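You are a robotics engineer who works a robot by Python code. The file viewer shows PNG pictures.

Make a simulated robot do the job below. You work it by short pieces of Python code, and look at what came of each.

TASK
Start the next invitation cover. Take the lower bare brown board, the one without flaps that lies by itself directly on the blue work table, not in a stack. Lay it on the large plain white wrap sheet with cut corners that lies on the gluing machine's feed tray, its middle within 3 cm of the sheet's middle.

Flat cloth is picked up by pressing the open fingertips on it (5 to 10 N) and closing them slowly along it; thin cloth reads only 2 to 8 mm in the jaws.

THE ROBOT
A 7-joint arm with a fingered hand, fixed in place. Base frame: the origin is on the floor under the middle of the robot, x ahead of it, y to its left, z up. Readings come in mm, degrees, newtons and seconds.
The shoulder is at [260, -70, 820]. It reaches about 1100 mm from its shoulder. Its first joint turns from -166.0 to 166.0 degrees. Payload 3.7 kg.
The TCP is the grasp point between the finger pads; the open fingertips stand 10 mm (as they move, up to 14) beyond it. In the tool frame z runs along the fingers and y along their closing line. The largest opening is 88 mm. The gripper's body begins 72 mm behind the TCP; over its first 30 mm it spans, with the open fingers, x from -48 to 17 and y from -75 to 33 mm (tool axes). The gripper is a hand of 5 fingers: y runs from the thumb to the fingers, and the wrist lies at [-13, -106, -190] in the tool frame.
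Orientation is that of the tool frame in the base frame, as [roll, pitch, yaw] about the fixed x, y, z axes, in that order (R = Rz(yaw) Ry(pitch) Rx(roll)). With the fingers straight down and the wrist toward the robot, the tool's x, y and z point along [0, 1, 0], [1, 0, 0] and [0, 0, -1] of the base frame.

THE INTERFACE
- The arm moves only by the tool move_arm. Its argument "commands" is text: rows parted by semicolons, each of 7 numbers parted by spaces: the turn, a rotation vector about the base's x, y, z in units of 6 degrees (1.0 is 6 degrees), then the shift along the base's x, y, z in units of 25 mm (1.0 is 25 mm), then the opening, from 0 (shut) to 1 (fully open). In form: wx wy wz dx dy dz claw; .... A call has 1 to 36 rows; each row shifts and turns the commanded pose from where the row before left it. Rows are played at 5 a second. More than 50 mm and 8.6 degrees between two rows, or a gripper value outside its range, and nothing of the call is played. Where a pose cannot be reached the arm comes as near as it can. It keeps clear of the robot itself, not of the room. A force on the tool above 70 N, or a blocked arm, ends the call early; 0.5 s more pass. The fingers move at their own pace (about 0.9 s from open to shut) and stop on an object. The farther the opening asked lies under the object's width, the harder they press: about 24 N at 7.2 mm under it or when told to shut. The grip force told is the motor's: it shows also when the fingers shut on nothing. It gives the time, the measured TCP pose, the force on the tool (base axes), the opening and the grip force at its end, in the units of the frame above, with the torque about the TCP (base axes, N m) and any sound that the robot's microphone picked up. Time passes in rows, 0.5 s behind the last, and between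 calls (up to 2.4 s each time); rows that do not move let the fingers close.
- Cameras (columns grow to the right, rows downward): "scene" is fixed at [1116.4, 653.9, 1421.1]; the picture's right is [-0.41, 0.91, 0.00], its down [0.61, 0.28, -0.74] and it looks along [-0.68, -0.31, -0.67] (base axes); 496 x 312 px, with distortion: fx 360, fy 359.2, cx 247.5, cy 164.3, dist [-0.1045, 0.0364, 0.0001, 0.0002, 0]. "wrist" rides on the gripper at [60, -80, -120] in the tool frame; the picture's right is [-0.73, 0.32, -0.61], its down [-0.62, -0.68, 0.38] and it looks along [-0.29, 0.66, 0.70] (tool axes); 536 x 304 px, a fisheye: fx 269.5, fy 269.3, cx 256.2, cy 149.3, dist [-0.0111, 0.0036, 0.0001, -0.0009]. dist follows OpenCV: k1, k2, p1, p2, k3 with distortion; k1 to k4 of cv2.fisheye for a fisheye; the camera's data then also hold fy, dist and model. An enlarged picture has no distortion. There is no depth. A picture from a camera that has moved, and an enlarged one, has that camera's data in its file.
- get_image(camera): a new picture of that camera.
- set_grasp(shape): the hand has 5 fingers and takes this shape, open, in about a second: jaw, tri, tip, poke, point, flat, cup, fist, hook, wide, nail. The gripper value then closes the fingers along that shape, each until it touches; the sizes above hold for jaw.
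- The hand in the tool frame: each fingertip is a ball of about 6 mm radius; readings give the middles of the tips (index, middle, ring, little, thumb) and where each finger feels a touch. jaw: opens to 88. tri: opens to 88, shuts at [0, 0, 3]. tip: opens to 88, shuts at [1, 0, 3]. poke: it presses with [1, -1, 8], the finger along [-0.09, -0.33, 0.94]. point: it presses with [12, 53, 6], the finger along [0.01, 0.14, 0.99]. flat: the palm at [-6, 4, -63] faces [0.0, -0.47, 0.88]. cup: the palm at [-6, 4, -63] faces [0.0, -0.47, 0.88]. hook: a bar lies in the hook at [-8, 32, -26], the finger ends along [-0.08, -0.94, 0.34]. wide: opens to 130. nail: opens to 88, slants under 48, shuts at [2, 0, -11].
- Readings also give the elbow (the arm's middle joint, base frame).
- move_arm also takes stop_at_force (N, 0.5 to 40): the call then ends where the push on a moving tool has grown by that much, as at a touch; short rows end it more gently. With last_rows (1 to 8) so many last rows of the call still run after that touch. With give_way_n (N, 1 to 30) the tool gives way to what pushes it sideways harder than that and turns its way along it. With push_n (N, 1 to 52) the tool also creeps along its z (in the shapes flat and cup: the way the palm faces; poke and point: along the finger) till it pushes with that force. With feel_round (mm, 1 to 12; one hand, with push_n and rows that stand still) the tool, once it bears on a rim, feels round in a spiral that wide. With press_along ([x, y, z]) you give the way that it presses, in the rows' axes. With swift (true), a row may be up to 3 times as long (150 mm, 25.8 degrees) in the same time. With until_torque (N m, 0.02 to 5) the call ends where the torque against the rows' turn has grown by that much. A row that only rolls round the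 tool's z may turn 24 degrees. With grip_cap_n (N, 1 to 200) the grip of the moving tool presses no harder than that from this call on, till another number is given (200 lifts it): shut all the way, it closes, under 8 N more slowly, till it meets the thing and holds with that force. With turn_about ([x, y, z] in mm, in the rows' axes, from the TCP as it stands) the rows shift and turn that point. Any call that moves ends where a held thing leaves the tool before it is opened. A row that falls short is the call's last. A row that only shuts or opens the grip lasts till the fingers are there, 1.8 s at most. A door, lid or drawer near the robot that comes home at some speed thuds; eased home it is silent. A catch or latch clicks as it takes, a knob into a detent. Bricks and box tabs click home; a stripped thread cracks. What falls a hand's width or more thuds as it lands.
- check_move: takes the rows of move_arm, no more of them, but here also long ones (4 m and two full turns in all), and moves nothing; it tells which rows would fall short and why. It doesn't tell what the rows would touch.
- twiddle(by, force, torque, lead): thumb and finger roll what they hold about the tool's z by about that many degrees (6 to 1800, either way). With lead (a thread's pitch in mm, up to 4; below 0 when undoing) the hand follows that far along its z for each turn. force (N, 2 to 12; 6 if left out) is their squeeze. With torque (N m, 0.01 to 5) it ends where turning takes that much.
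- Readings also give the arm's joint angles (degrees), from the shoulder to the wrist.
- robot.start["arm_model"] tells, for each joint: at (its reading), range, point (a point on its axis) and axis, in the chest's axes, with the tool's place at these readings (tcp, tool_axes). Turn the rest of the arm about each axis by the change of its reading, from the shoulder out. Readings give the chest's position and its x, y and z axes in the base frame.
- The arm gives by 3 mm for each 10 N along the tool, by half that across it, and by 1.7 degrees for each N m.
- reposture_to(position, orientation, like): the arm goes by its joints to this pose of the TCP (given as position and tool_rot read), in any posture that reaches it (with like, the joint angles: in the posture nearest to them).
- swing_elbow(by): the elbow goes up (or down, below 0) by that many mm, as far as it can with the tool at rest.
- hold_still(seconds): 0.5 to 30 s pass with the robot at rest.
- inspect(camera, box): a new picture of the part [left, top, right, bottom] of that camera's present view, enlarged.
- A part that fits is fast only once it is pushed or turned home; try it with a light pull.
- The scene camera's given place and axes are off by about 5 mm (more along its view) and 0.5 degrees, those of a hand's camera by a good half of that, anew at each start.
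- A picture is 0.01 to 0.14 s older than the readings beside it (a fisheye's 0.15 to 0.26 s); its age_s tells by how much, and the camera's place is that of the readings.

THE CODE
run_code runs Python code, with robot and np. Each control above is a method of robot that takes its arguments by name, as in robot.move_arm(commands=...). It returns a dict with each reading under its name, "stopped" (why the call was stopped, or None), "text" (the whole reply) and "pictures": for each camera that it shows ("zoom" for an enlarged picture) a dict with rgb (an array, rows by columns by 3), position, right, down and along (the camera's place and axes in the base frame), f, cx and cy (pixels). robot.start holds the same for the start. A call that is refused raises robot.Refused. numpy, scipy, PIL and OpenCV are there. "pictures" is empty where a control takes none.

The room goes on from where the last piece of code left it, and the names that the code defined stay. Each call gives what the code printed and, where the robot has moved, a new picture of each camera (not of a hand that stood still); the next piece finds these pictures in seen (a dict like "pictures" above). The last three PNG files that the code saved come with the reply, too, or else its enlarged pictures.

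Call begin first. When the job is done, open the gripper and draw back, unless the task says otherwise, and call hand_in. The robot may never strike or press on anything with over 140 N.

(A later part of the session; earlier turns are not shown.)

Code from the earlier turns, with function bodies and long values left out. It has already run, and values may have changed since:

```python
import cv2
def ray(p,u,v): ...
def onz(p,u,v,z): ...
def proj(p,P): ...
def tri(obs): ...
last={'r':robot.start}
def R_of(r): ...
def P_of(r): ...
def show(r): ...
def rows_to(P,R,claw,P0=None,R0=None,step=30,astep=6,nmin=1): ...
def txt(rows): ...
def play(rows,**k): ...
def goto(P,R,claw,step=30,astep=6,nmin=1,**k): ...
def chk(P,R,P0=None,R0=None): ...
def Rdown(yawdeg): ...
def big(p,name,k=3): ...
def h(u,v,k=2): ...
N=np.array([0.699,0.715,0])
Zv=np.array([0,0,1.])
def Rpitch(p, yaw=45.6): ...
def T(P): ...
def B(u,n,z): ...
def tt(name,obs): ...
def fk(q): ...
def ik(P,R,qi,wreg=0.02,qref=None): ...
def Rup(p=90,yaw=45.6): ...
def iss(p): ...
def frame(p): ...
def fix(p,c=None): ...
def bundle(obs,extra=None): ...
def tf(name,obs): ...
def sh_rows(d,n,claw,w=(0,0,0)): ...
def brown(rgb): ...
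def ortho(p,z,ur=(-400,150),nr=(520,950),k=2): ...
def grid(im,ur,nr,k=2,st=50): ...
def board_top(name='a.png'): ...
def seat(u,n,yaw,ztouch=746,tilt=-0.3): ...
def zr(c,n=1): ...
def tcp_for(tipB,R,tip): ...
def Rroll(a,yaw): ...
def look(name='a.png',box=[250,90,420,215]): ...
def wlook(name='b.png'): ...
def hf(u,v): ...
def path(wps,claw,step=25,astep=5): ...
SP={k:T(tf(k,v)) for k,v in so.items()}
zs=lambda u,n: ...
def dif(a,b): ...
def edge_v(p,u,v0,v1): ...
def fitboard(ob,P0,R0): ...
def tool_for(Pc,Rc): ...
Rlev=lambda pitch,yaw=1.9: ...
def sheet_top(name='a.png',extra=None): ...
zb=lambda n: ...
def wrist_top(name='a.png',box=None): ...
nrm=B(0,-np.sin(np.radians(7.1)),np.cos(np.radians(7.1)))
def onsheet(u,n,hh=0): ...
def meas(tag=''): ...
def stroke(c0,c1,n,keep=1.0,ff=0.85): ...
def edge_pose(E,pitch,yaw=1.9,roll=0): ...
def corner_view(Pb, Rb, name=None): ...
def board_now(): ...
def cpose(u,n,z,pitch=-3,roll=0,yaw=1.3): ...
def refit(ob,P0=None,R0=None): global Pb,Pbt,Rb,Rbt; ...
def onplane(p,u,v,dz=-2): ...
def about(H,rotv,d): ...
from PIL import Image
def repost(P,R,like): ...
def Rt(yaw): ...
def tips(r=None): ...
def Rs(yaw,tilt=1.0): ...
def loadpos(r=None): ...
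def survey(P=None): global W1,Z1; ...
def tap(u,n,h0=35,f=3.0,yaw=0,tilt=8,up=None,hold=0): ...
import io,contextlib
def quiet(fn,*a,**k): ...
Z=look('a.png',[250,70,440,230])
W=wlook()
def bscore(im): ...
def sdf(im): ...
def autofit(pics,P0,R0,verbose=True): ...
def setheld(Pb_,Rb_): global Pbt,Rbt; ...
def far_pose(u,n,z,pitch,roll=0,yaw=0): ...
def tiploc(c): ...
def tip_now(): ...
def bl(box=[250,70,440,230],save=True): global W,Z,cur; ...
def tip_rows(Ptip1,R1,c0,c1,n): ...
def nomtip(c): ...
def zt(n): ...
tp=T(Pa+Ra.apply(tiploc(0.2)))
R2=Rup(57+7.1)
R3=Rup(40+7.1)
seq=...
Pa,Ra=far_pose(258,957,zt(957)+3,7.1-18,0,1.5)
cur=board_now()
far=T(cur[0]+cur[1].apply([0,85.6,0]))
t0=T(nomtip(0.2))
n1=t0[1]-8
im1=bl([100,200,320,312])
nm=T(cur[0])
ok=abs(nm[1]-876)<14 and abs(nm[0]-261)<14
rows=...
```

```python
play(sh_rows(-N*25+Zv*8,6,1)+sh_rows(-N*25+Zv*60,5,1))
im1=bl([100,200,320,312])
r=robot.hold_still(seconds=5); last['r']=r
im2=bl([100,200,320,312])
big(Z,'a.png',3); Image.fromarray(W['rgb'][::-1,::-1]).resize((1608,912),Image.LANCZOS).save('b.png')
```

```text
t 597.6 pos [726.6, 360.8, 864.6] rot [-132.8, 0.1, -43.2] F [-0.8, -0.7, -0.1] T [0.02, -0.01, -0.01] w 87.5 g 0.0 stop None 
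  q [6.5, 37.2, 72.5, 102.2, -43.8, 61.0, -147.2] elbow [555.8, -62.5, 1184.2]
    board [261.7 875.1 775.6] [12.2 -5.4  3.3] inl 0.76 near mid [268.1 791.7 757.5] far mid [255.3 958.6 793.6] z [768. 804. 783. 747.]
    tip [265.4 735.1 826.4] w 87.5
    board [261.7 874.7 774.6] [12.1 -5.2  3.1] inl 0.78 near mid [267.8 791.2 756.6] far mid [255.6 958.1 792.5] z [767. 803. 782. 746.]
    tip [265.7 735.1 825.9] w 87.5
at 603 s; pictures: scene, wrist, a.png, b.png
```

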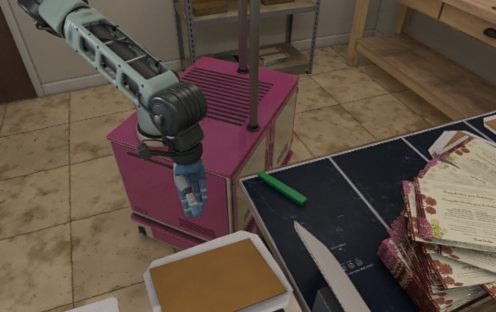

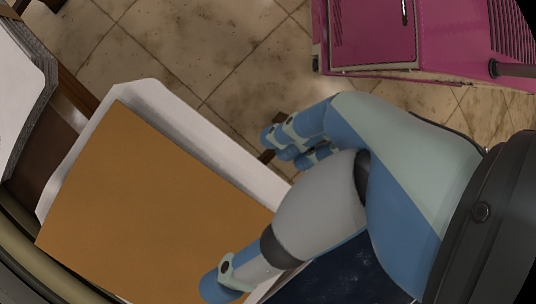

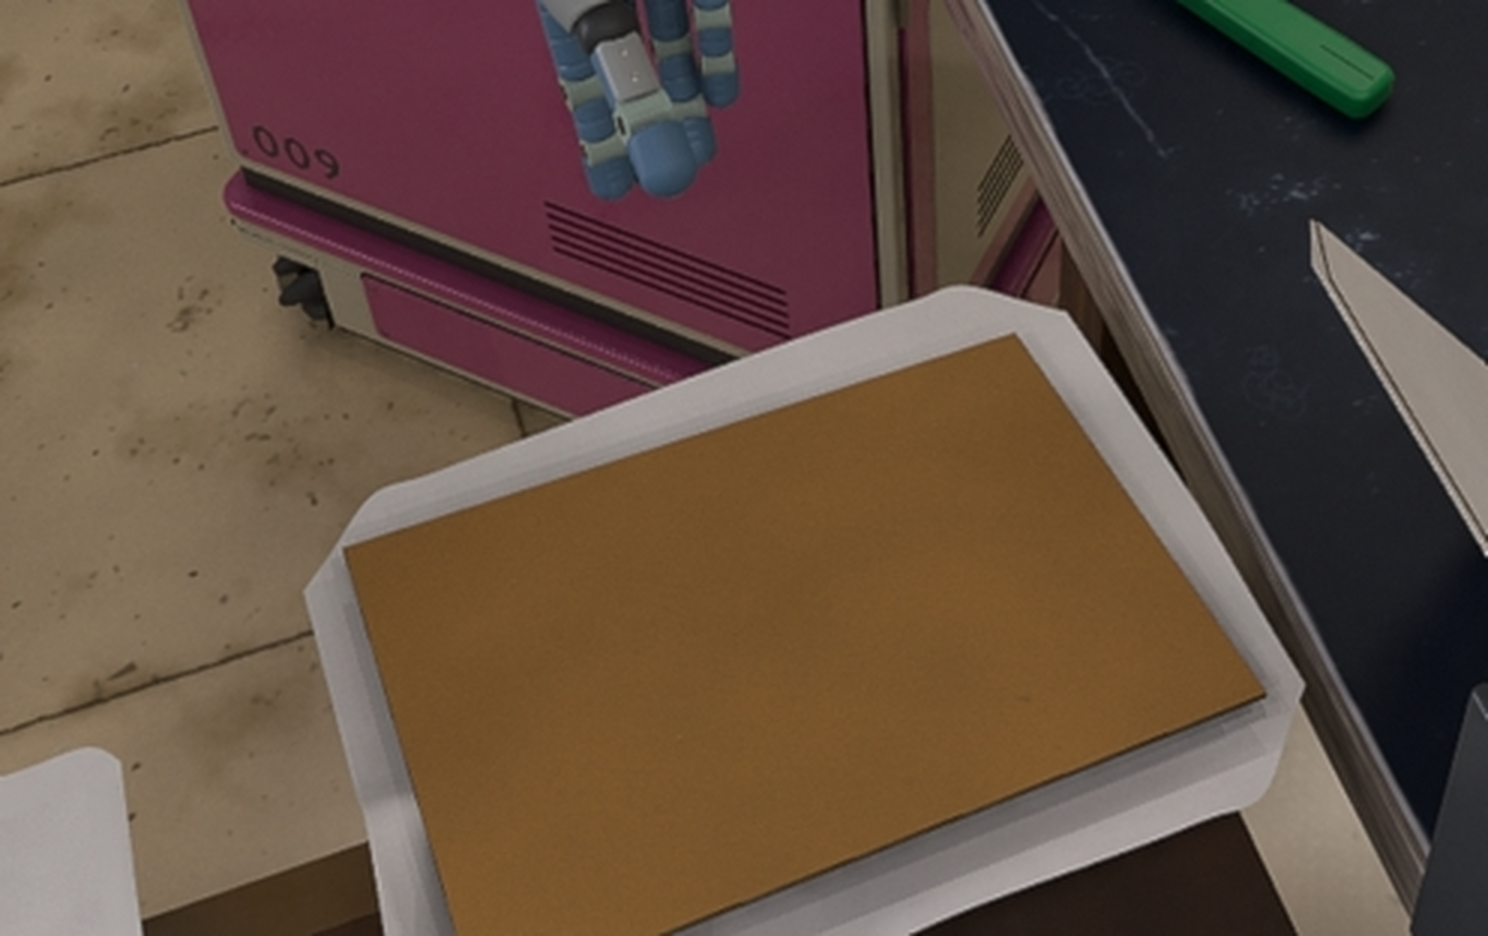

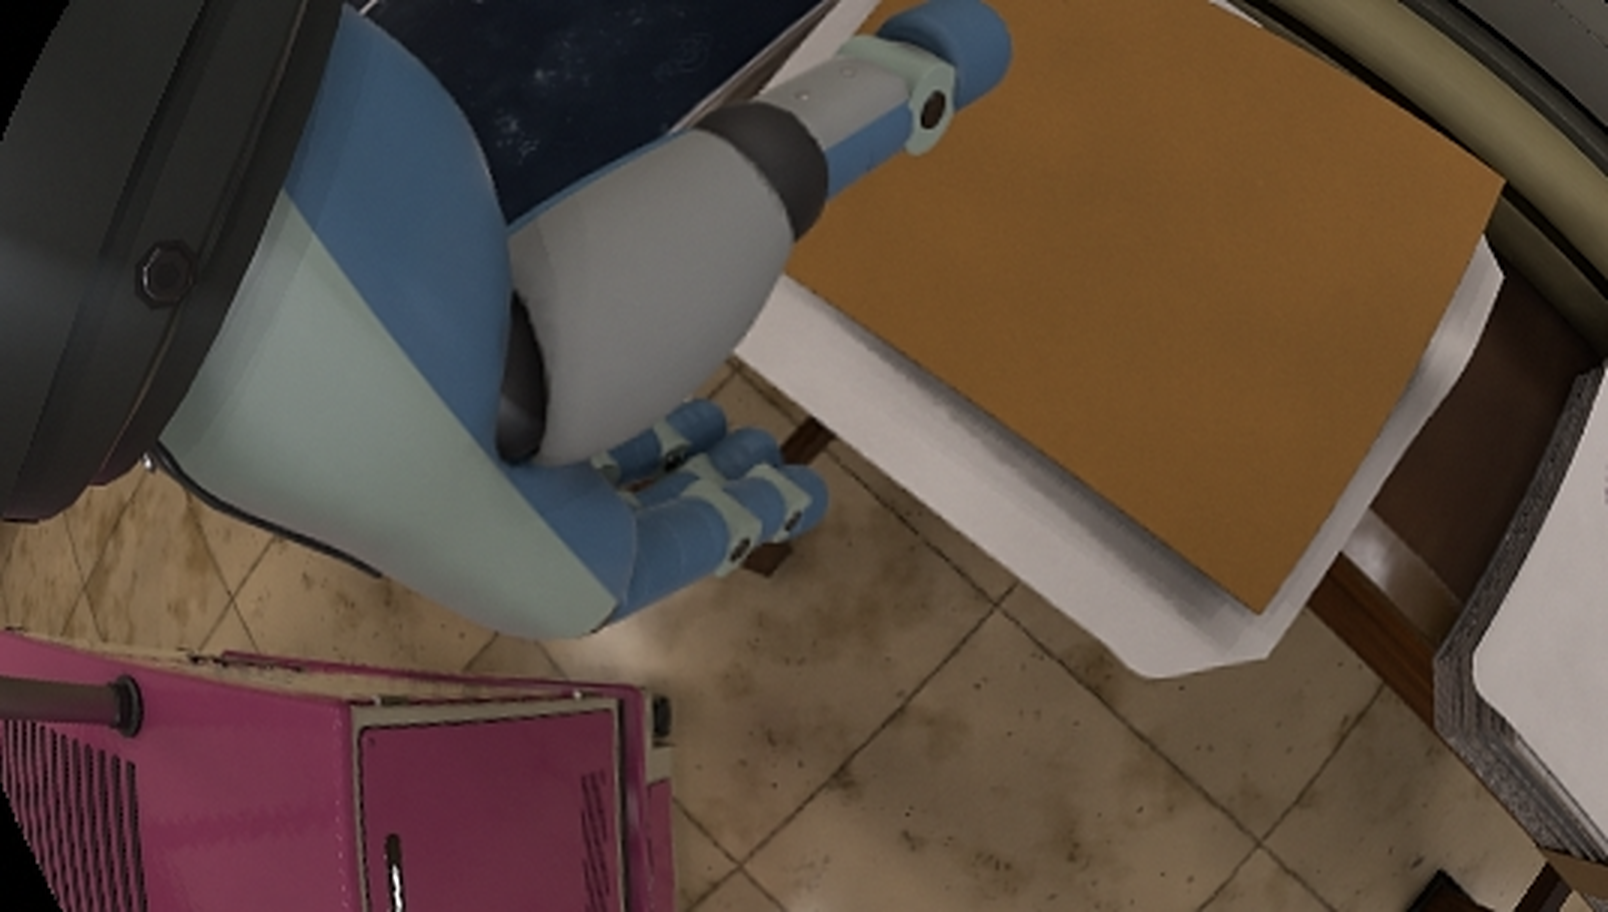

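```python
Rp=Rup(42,46.5); off=Rp.apply([5,49,2])
tg=lambda hh: onsheet(303,893,hh)-off
rows=path([(tg(75),Rp),(tg(40),Rp),(tg(12),Rp)],1,step=20,astep=4); c=robot.check_move(commands=txt(rows))['text']; print(c[:150])
if 'every row' in c:
    play(path([(tg(75),Rp),(tg(42),Rp)],1,step=15,astep=3))
    r=robot.hold_still(seconds=2); last['r']=r; f0=r['mean force'][2]; print('zero',r['mean force'],tips()[0])
    for hh in [25,19,14]:
        s=io.StringIO()
        with contextlib.redirect_stdout(s): r=goto(tg(hh),Rp,1,step=2.5,stop_at_force=2)
        st=r['stopped']; r=robot.hold_still(seconds=1.2); last['r']=r; print(hh,tips()[0][:2],r['mean force'],st)
        im=bl([100,200,320,312])
        if st or r['mean force'][2]-f0>0.9: break
    big(Z,'c.png',3)
    play(sh_rows(nrm*16,10,1)+sh_rows(nrm*45,6,1))
    play(path([(B(265,770,865),Rup(47,46.5))],1,step=20)); im=bl([100,200,320,312])
    big(Z,'a.png',3); Image.fromarray(W['rgb'][::-1,::-1]).resize((1608,912),Image.LANCZOS).save('b.png')
```

```text
every row is in reach
fingertips at the last pose, as now bent (base frame): [[840.0, 426.0, 771.0], [829.0, 435.0, 769.0], [817.0, 443.0, 770.0], [80
t 606.0 pos [856.0, 450.1, 835.0] rot [-138.0, -0.3, -43.8] F [-0.2, -0.1, -0.1] T [-0.01, -0.02, -0.01] w 87.5 g 0.0 stop None 
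  q [-13.0, 53.8, 61.0, 68.2, -47.8, 77.2, -157.7] elbow [630.4, 54.3, 1077.1]
zero [0.02, -0.03, 0.03] [(302, 887, 41.0), (287, 887, 38.8), (273, 883, 40.7), (261, 875, 56.3), (295, 958, 99.6)]
25 [(303, 892, 23.9), (289, 891, 21.9)] [-0.56, 0.0, 0.17] None
    board [262.6 874.5 772. ] [10.5 -4.6  3.3] inl 0.64 near mid [268.6 790.5 756.4] far mid [256.5 958.4 787.6] z [766. 797. 778. 747.]
    tip [295.7 891.4 783.7] w 87.5
19 [(303, 891, 17.3), (289, 890, 15.1)] [0.07, 0.12, 0.61] None
    board [263.6 873.2 766.5] [ 8.1 -3.5  3. ] inl 0.6 near mid [268.7 788.6 754.5] far mid [258.4 957.7 778.5] z [762. 786. 771. 747.]
    tip [295.8 890.6 776.9] w 87.5
14 [(304, 892, 14.1), (291, 891, 12.3)] [-0.34, -0.05, 2.37] None
    board [263.7 874.3 763.4] [ 8.  -2.6  3.8] inl 0.62 near mid [269.9 789.7 751.5] far mid [257.5 958.8 775.3] z [757. 781. 770. 746.]
    tip [297.3 891.5 774. ] w 87.2
t 619.0 pos [855.9, 450.2, 867.7] rot [-138.2, -0.3, -43.3] F [0.5, 0.0, 0.4] T [0.0, 0.05, 0.01] w 86.9 g 0.0 stop None 
  q [-13.1, 52.6, 62.3, 65.7, -47.0, 80.6, -159.3] elbow [622.9, 52.3, 1086.6]
t 621.1 pos [729.3, 363.9, 865.7] rot [-132.9, 0.2, -43.6] F [0.1, 0.1, -0.1] T [-0.01, 0.01, -0.01] w 86.9 g 0.1 stop None 
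  q [5.7, 37.1, 71.7, 101.4, -43.2, 61.2, -147.6] elbow [553.6, -58.9, 1183.1]
    board [262.2 870.2 768.2] [ 9.2 -4.5  2.6] inl 0.77 near mid [267.1 785.8 754.5] far mid [257.3 954.5 781.8] z [764. 791. 773. 745.]
    tip [264.8 738.4 827.2] w 86.9
at 621 s; pictures: scene, wrist, c.png, a.png, b.png
```

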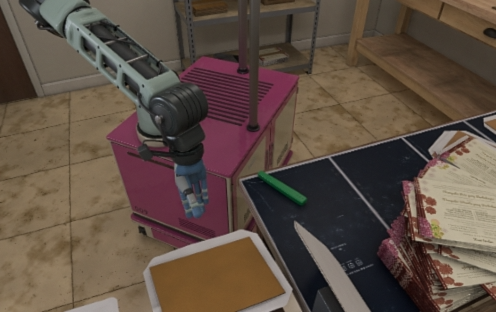

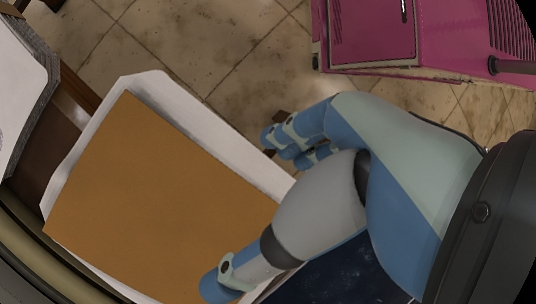

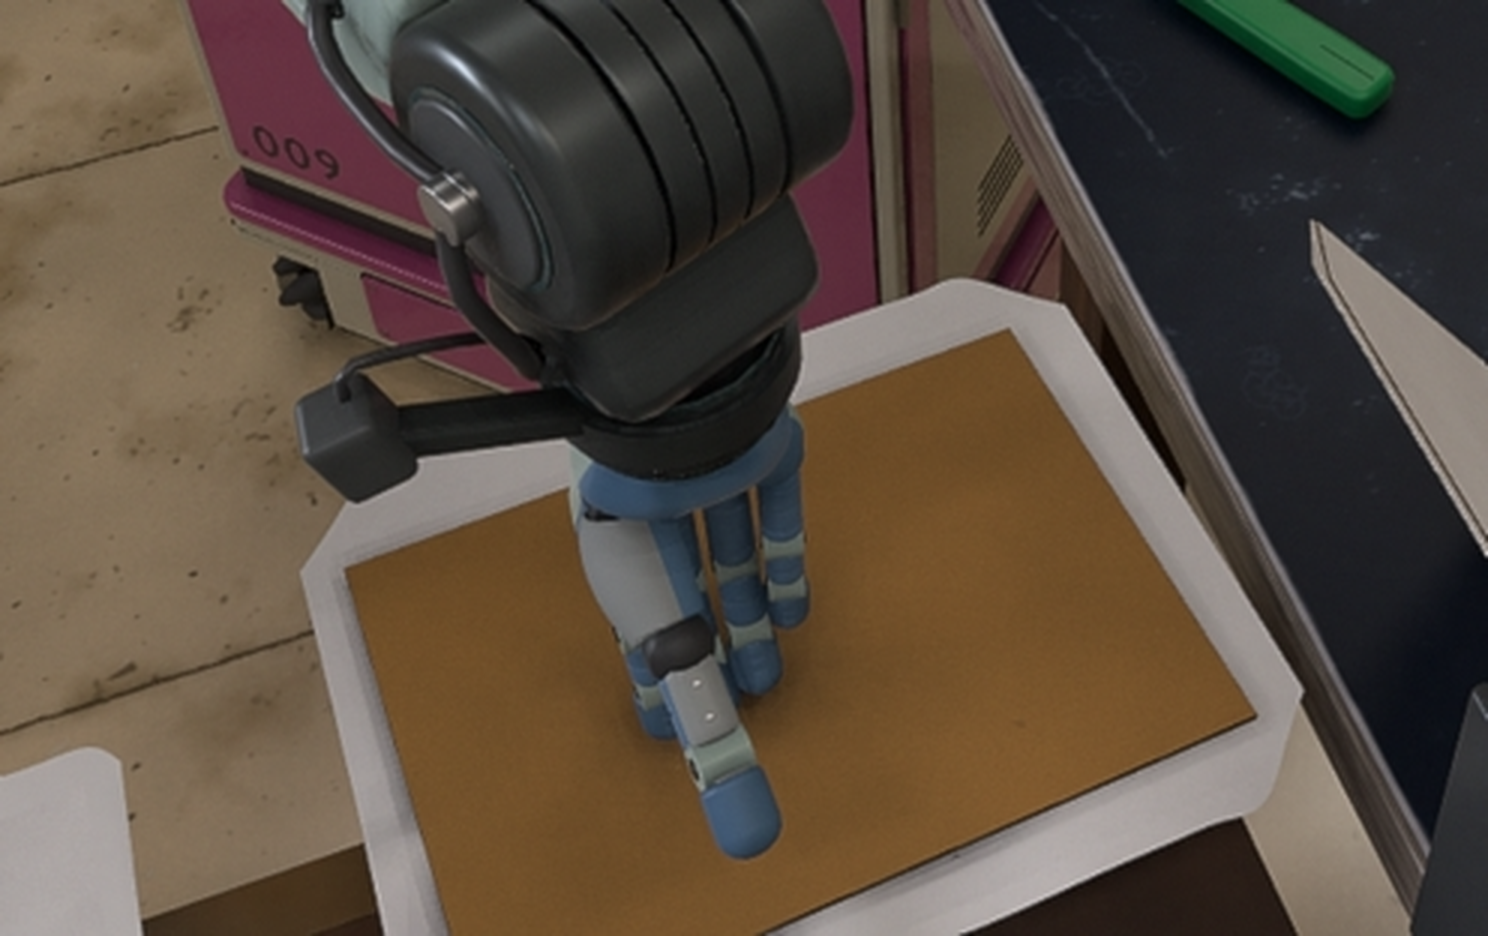

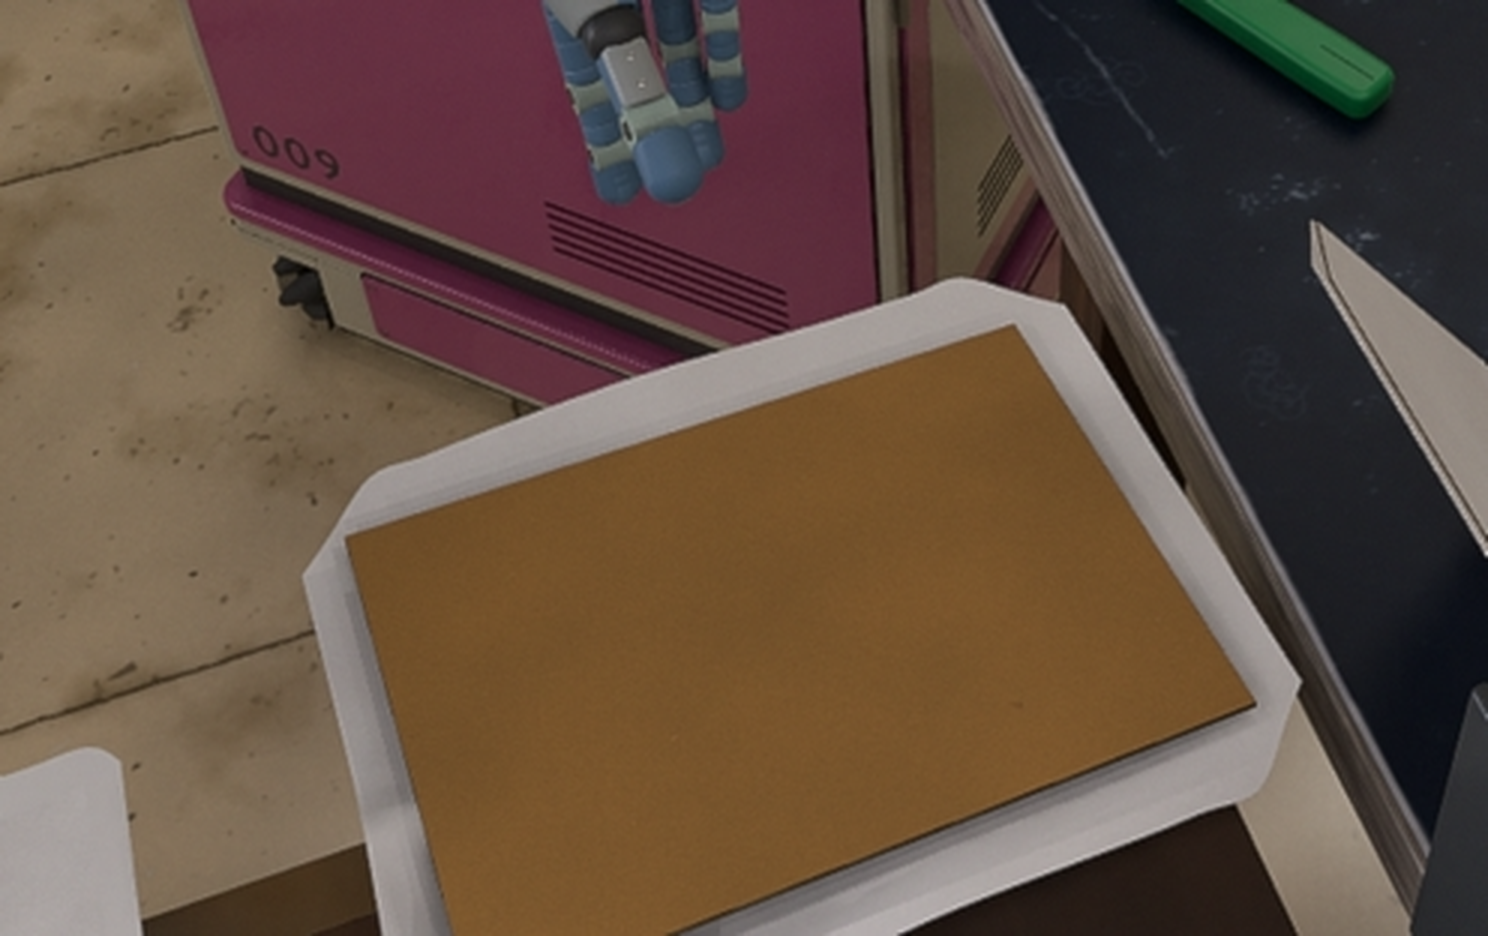

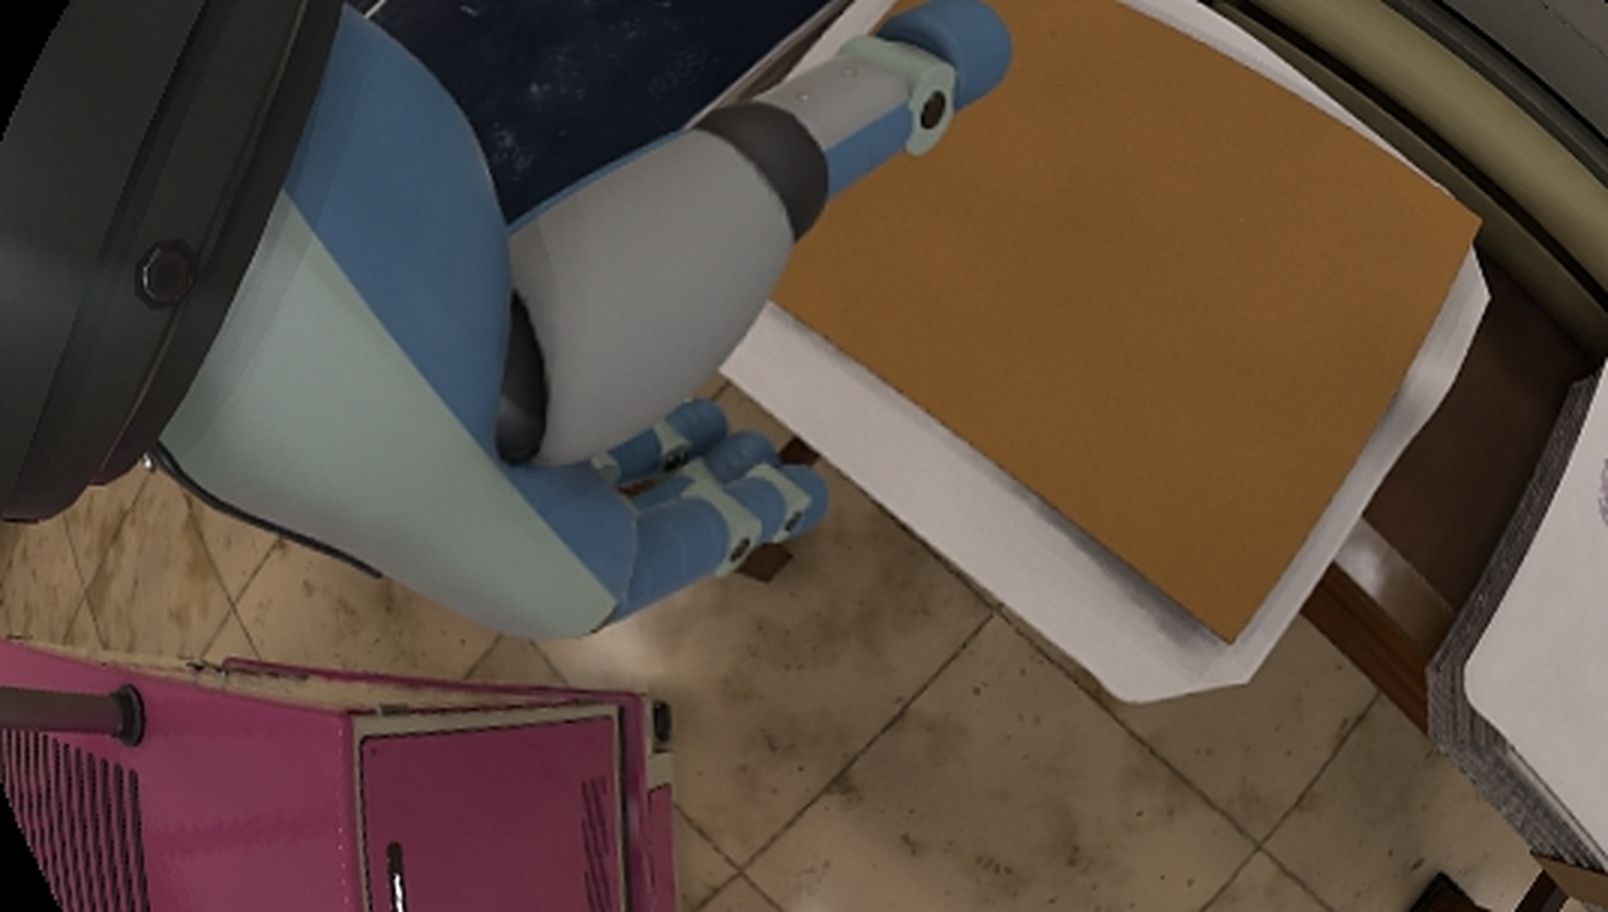

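```python
rows=path([(B(330,720,950),Rup(55,46.5))],1,step=20); print(robot.check_move(commands=txt(rows))['text'][:60]); play(rows)
im=bl([100,200,320,312]); Za=Z
r=robot.hold_still(seconds=20); last['r']=r
im=bl([100,200,320,312])
ur=(80,480);nr=(680,1060); ims=[]
for p in (Z,W):
    g=grid(ortho(p,lambda u,n:zs(u,n),ur,nr),ur,nr)
    for P in SP.values(): cv2.circle(g,(int((P[0]-ur[0])*2),int((nr[1]-P[1])*2)),4,(255,0,0),1)
    ims.append(g)
Image.fromarray(np.hstack(ims)).save('b.png')
Sn=robot.get_image(camera='scene')['pictures']['scene']['rgb']; Ss=robot.start['pictures']['scene']['rgb']
Image.fromarray(np.hstack([Ss,Sn])).resize((1984,624),Image.LANCZOS).save('a.png')
Image.fromarray(W['rgb'][::-1,::-1]).resize((1608,912),Image.LANCZOS).save('c.png')
print('change in 20 s',np.abs(Za['rgb'].astype(int)-Z['rgb']).mean())
```

```text
every row is in reach
fingertips at the last pose, as now be
t 622.7 pos [737.3, 284.7, 950.4] rot [-124.9, 0.0, -43.4] F [0.5, -0.2, 0.3] T [0.02, -0.03, -0.03] w 86.9 g 0.1 stop None 
  q [28.3, 29.8, 86.8, 106.3, -38.5, 57.5, -156.3] elbow [485.8, -145.1, 1226.6]
    board [261.7 869.3 767. ] [ 9.1 -4.7  2.7] inl 0.72 near mid [266.7 784.9 753.6] far mid [256.6 953.7 780.5] z [763. 790. 771. 744.]
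    tip [326.  693.  907.9] w 86.9
    board [261.7 869.3 766.9] [ 9.1 -4.7  2.7] inl 0.69 near mid [266.8 784.9 753.4] far mid [256.5 953.6 780.4] z [763. 790. 771. 744.]
    tip [325.9 693.  907.9] w 86.9
change in 20 s 0.8381173318169286
at 643 s; pictures: scene, wrist, b.png, a.png, c.png
```

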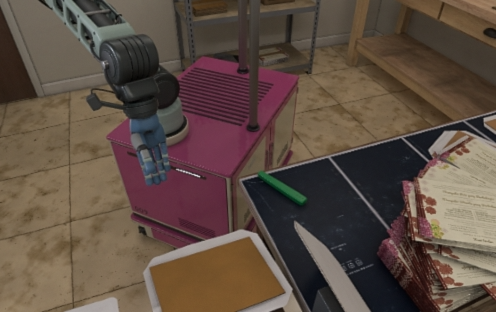

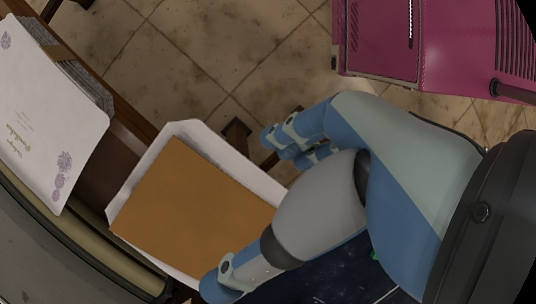

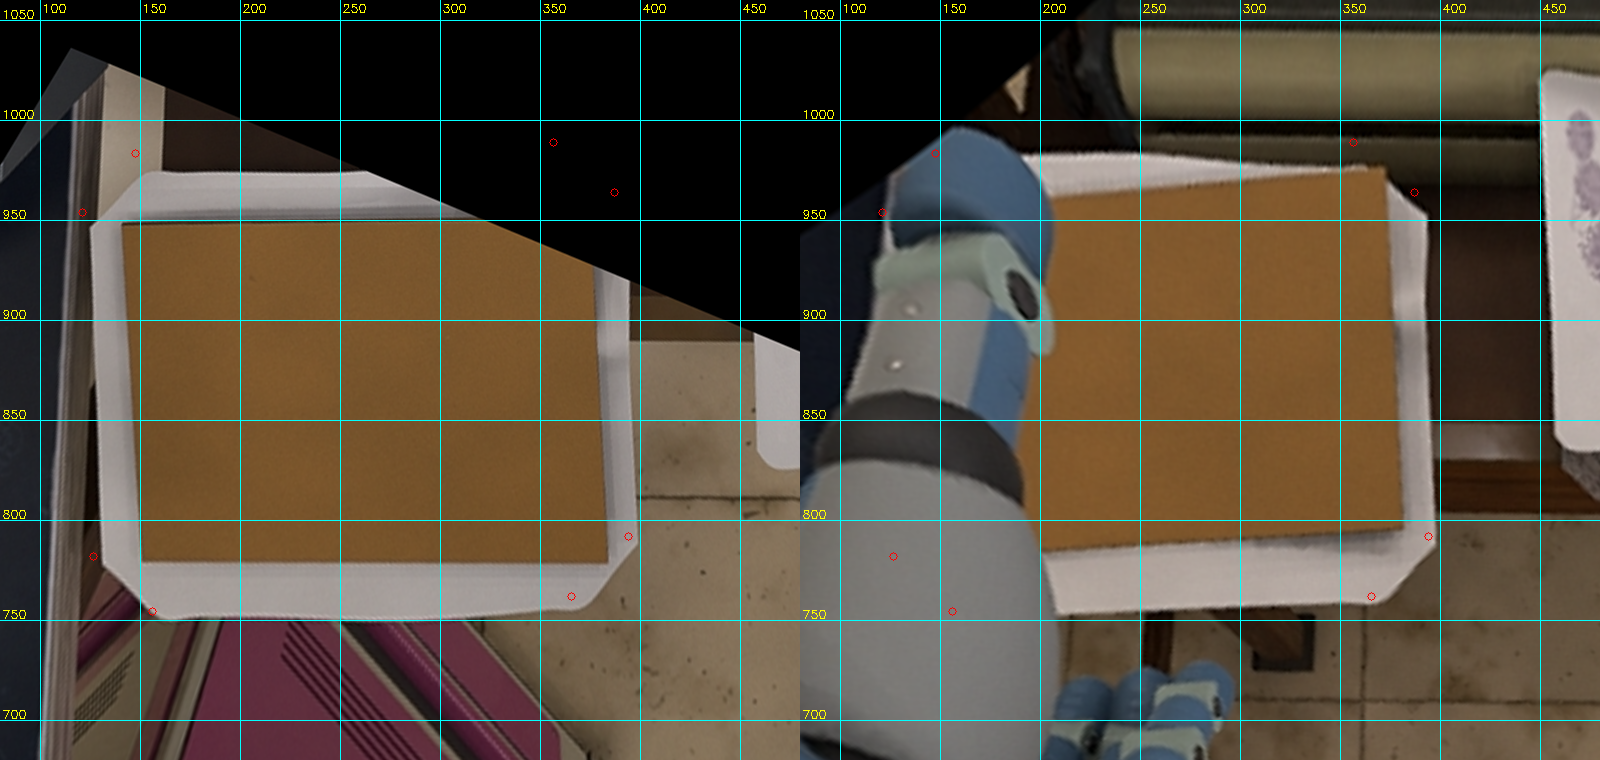

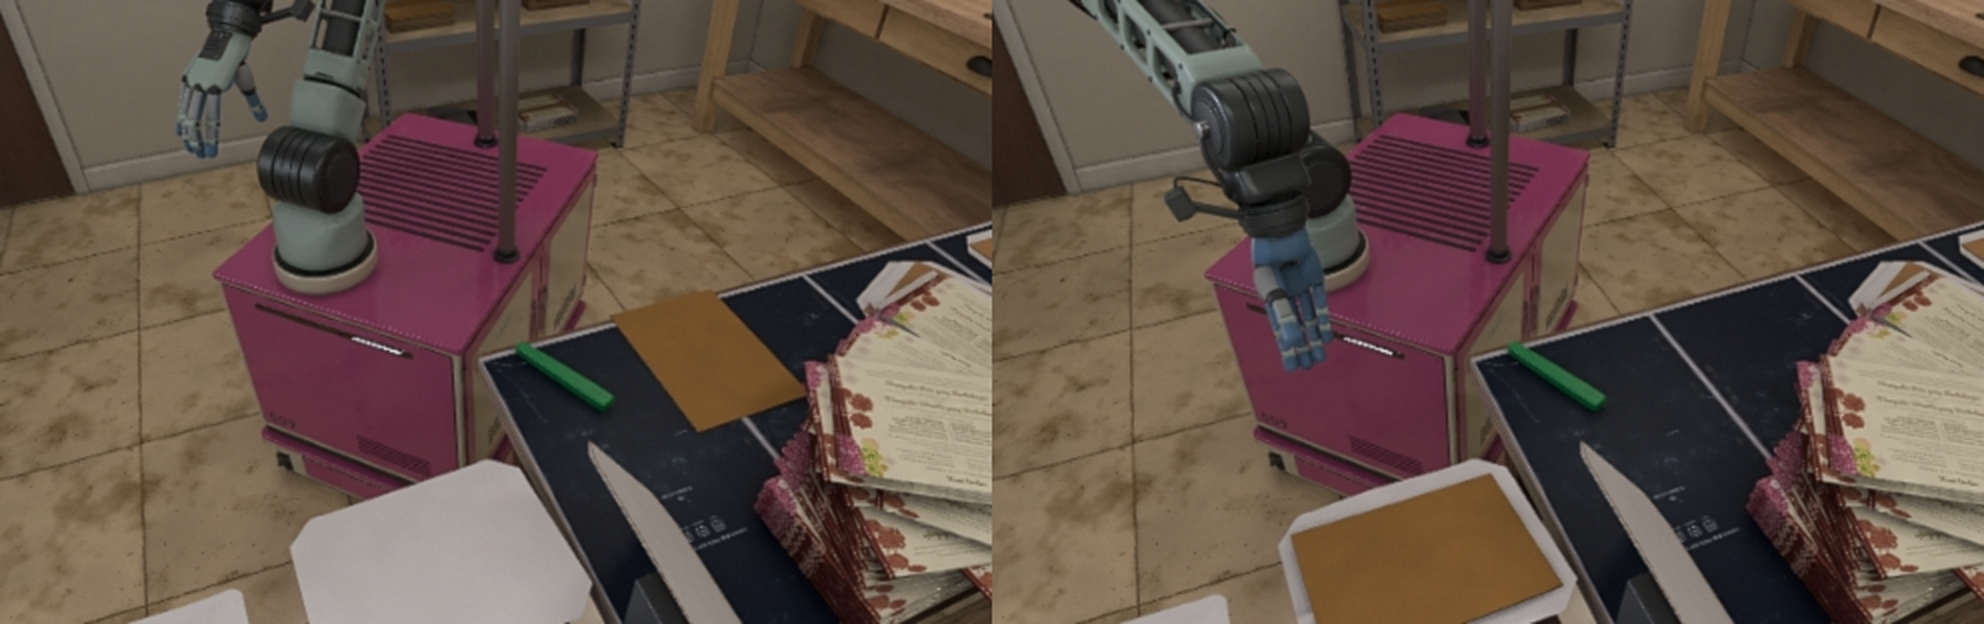

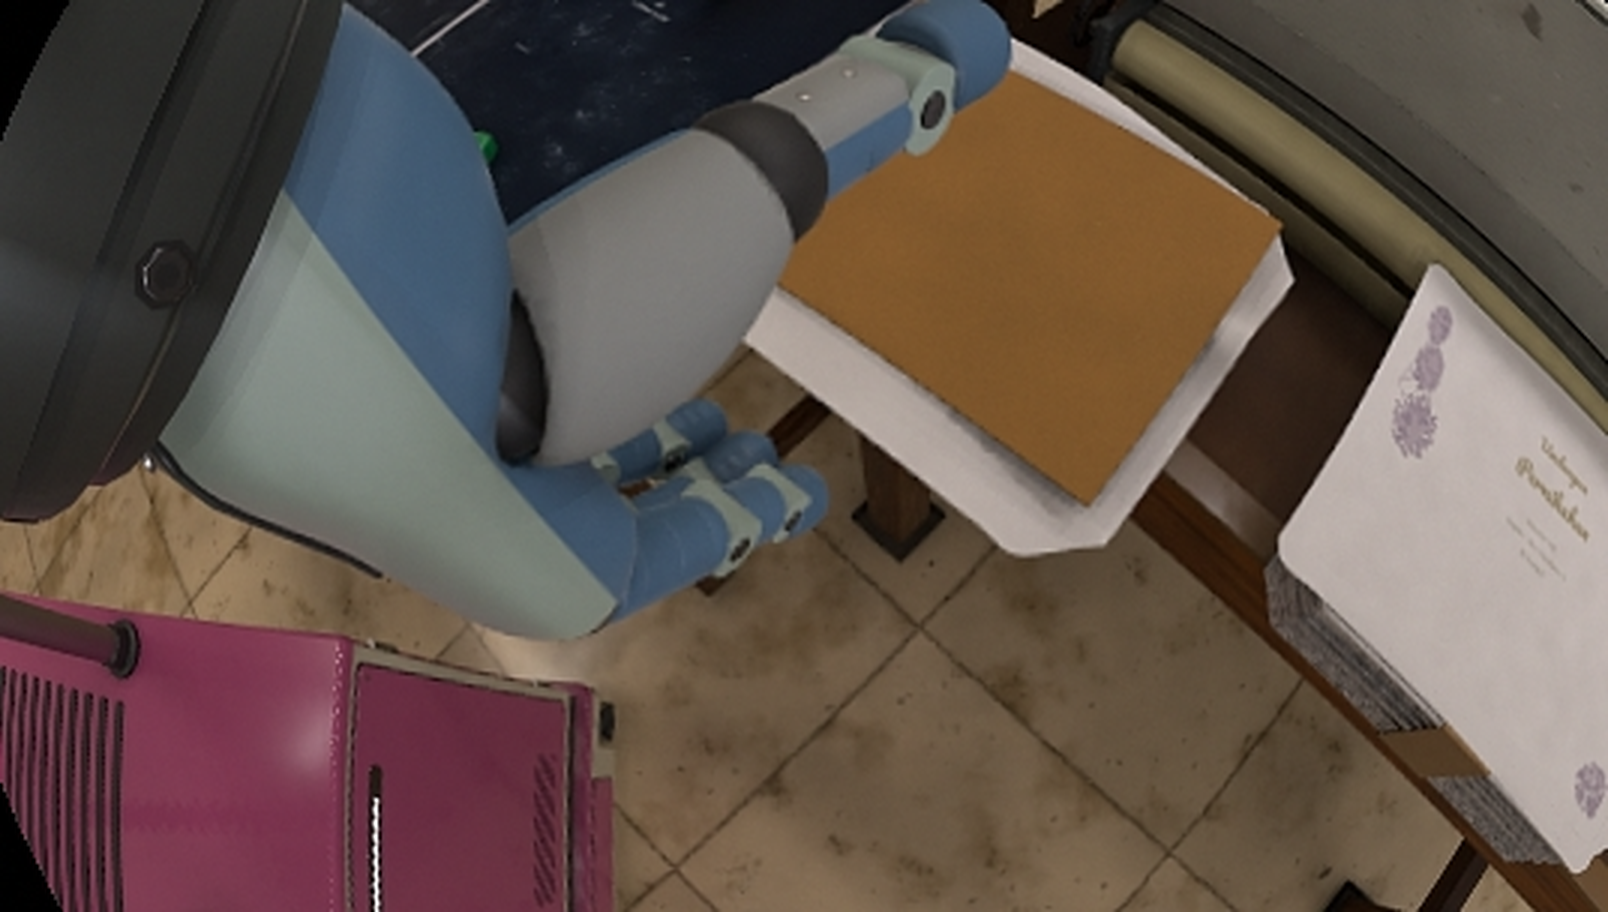

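```python
p0=robot.start['pictures']['scene']; p1=robot.get_image(camera='scene')['pictures']['scene']
ur2=(400,620);nr2=(780,920)
a=grid(ortho(p0,769,ur2,nr2),ur2,nr2); b=grid(ortho(p1,769,ur2,nr2),ur2,nr2)
Image.fromarray(np.hstack([a,b])).resize((1760,560),Image.LANCZOS).save('a.png')
d=np.abs(p0['rgb'].astype(int)-p1['rgb']).max(2).clip(0,80)*3; Image.fromarray(d.astype(np.uint8)).resize((1488,936)).save('b.png')
```

```text
at 643 s; pictures: a.png, b.png
```

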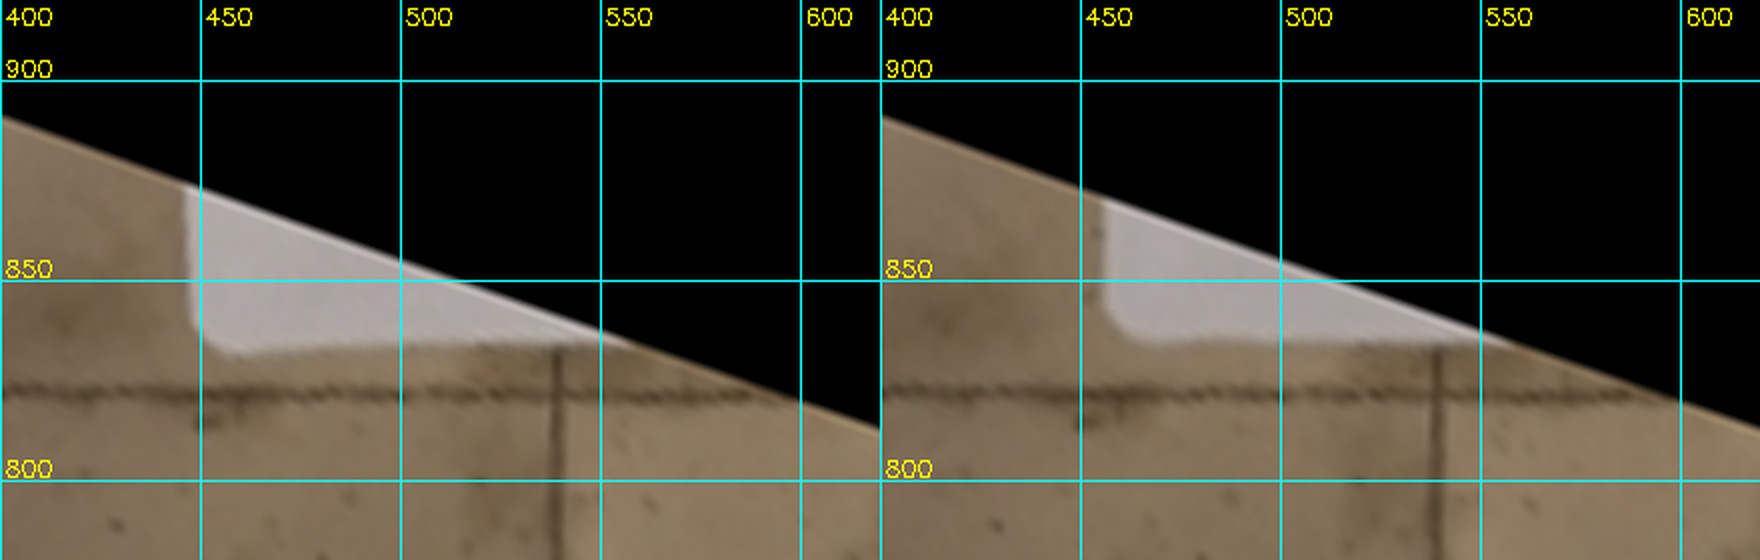

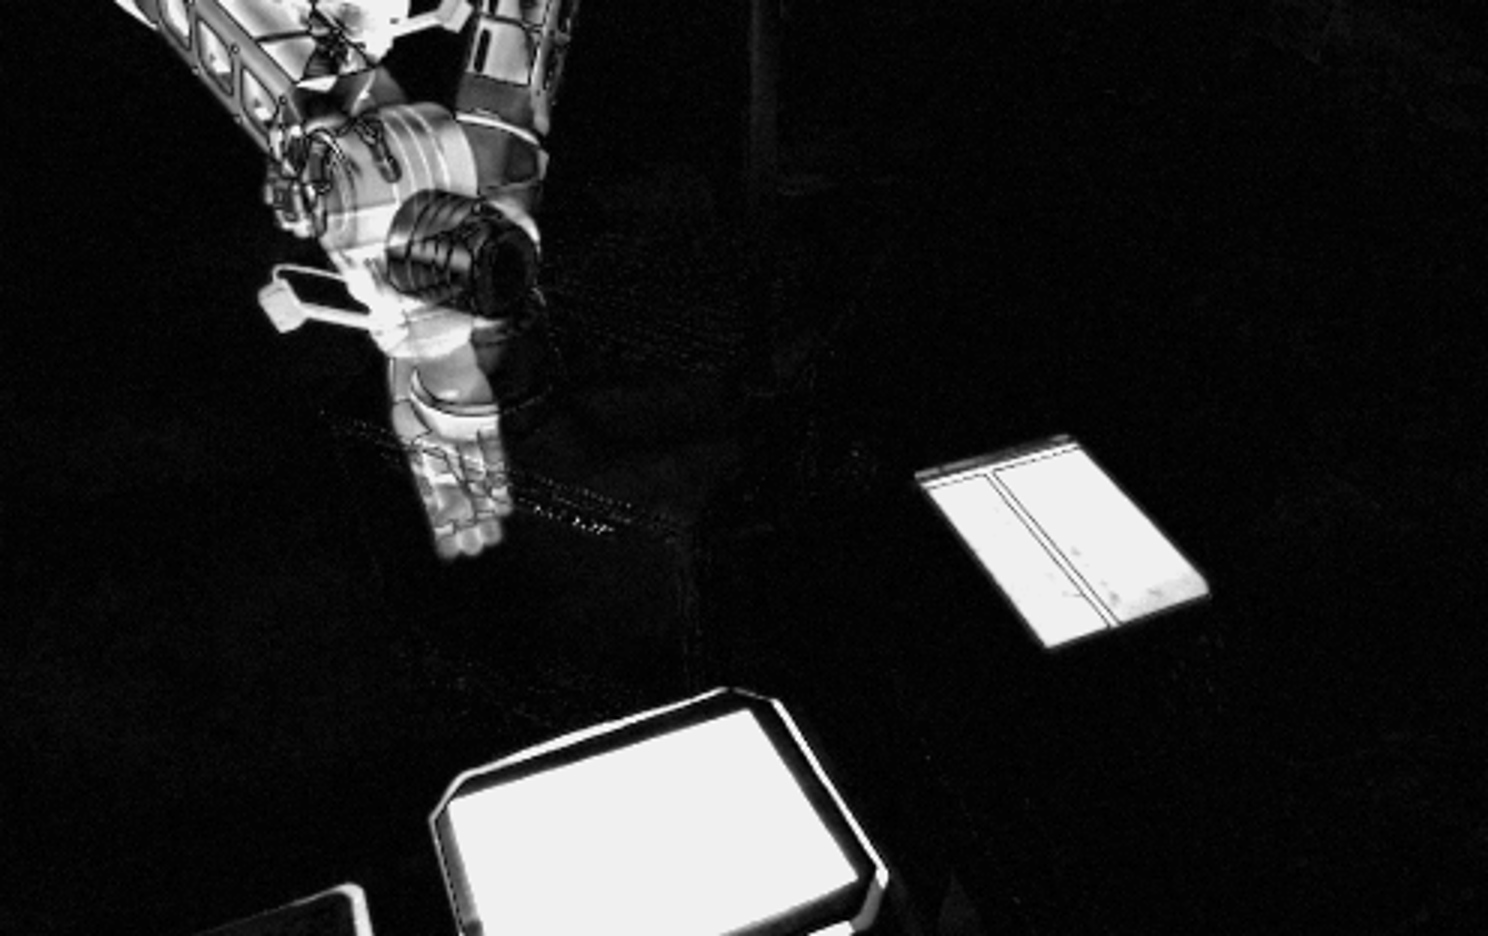

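Request:
hand_in()

```text
Handed in.
```

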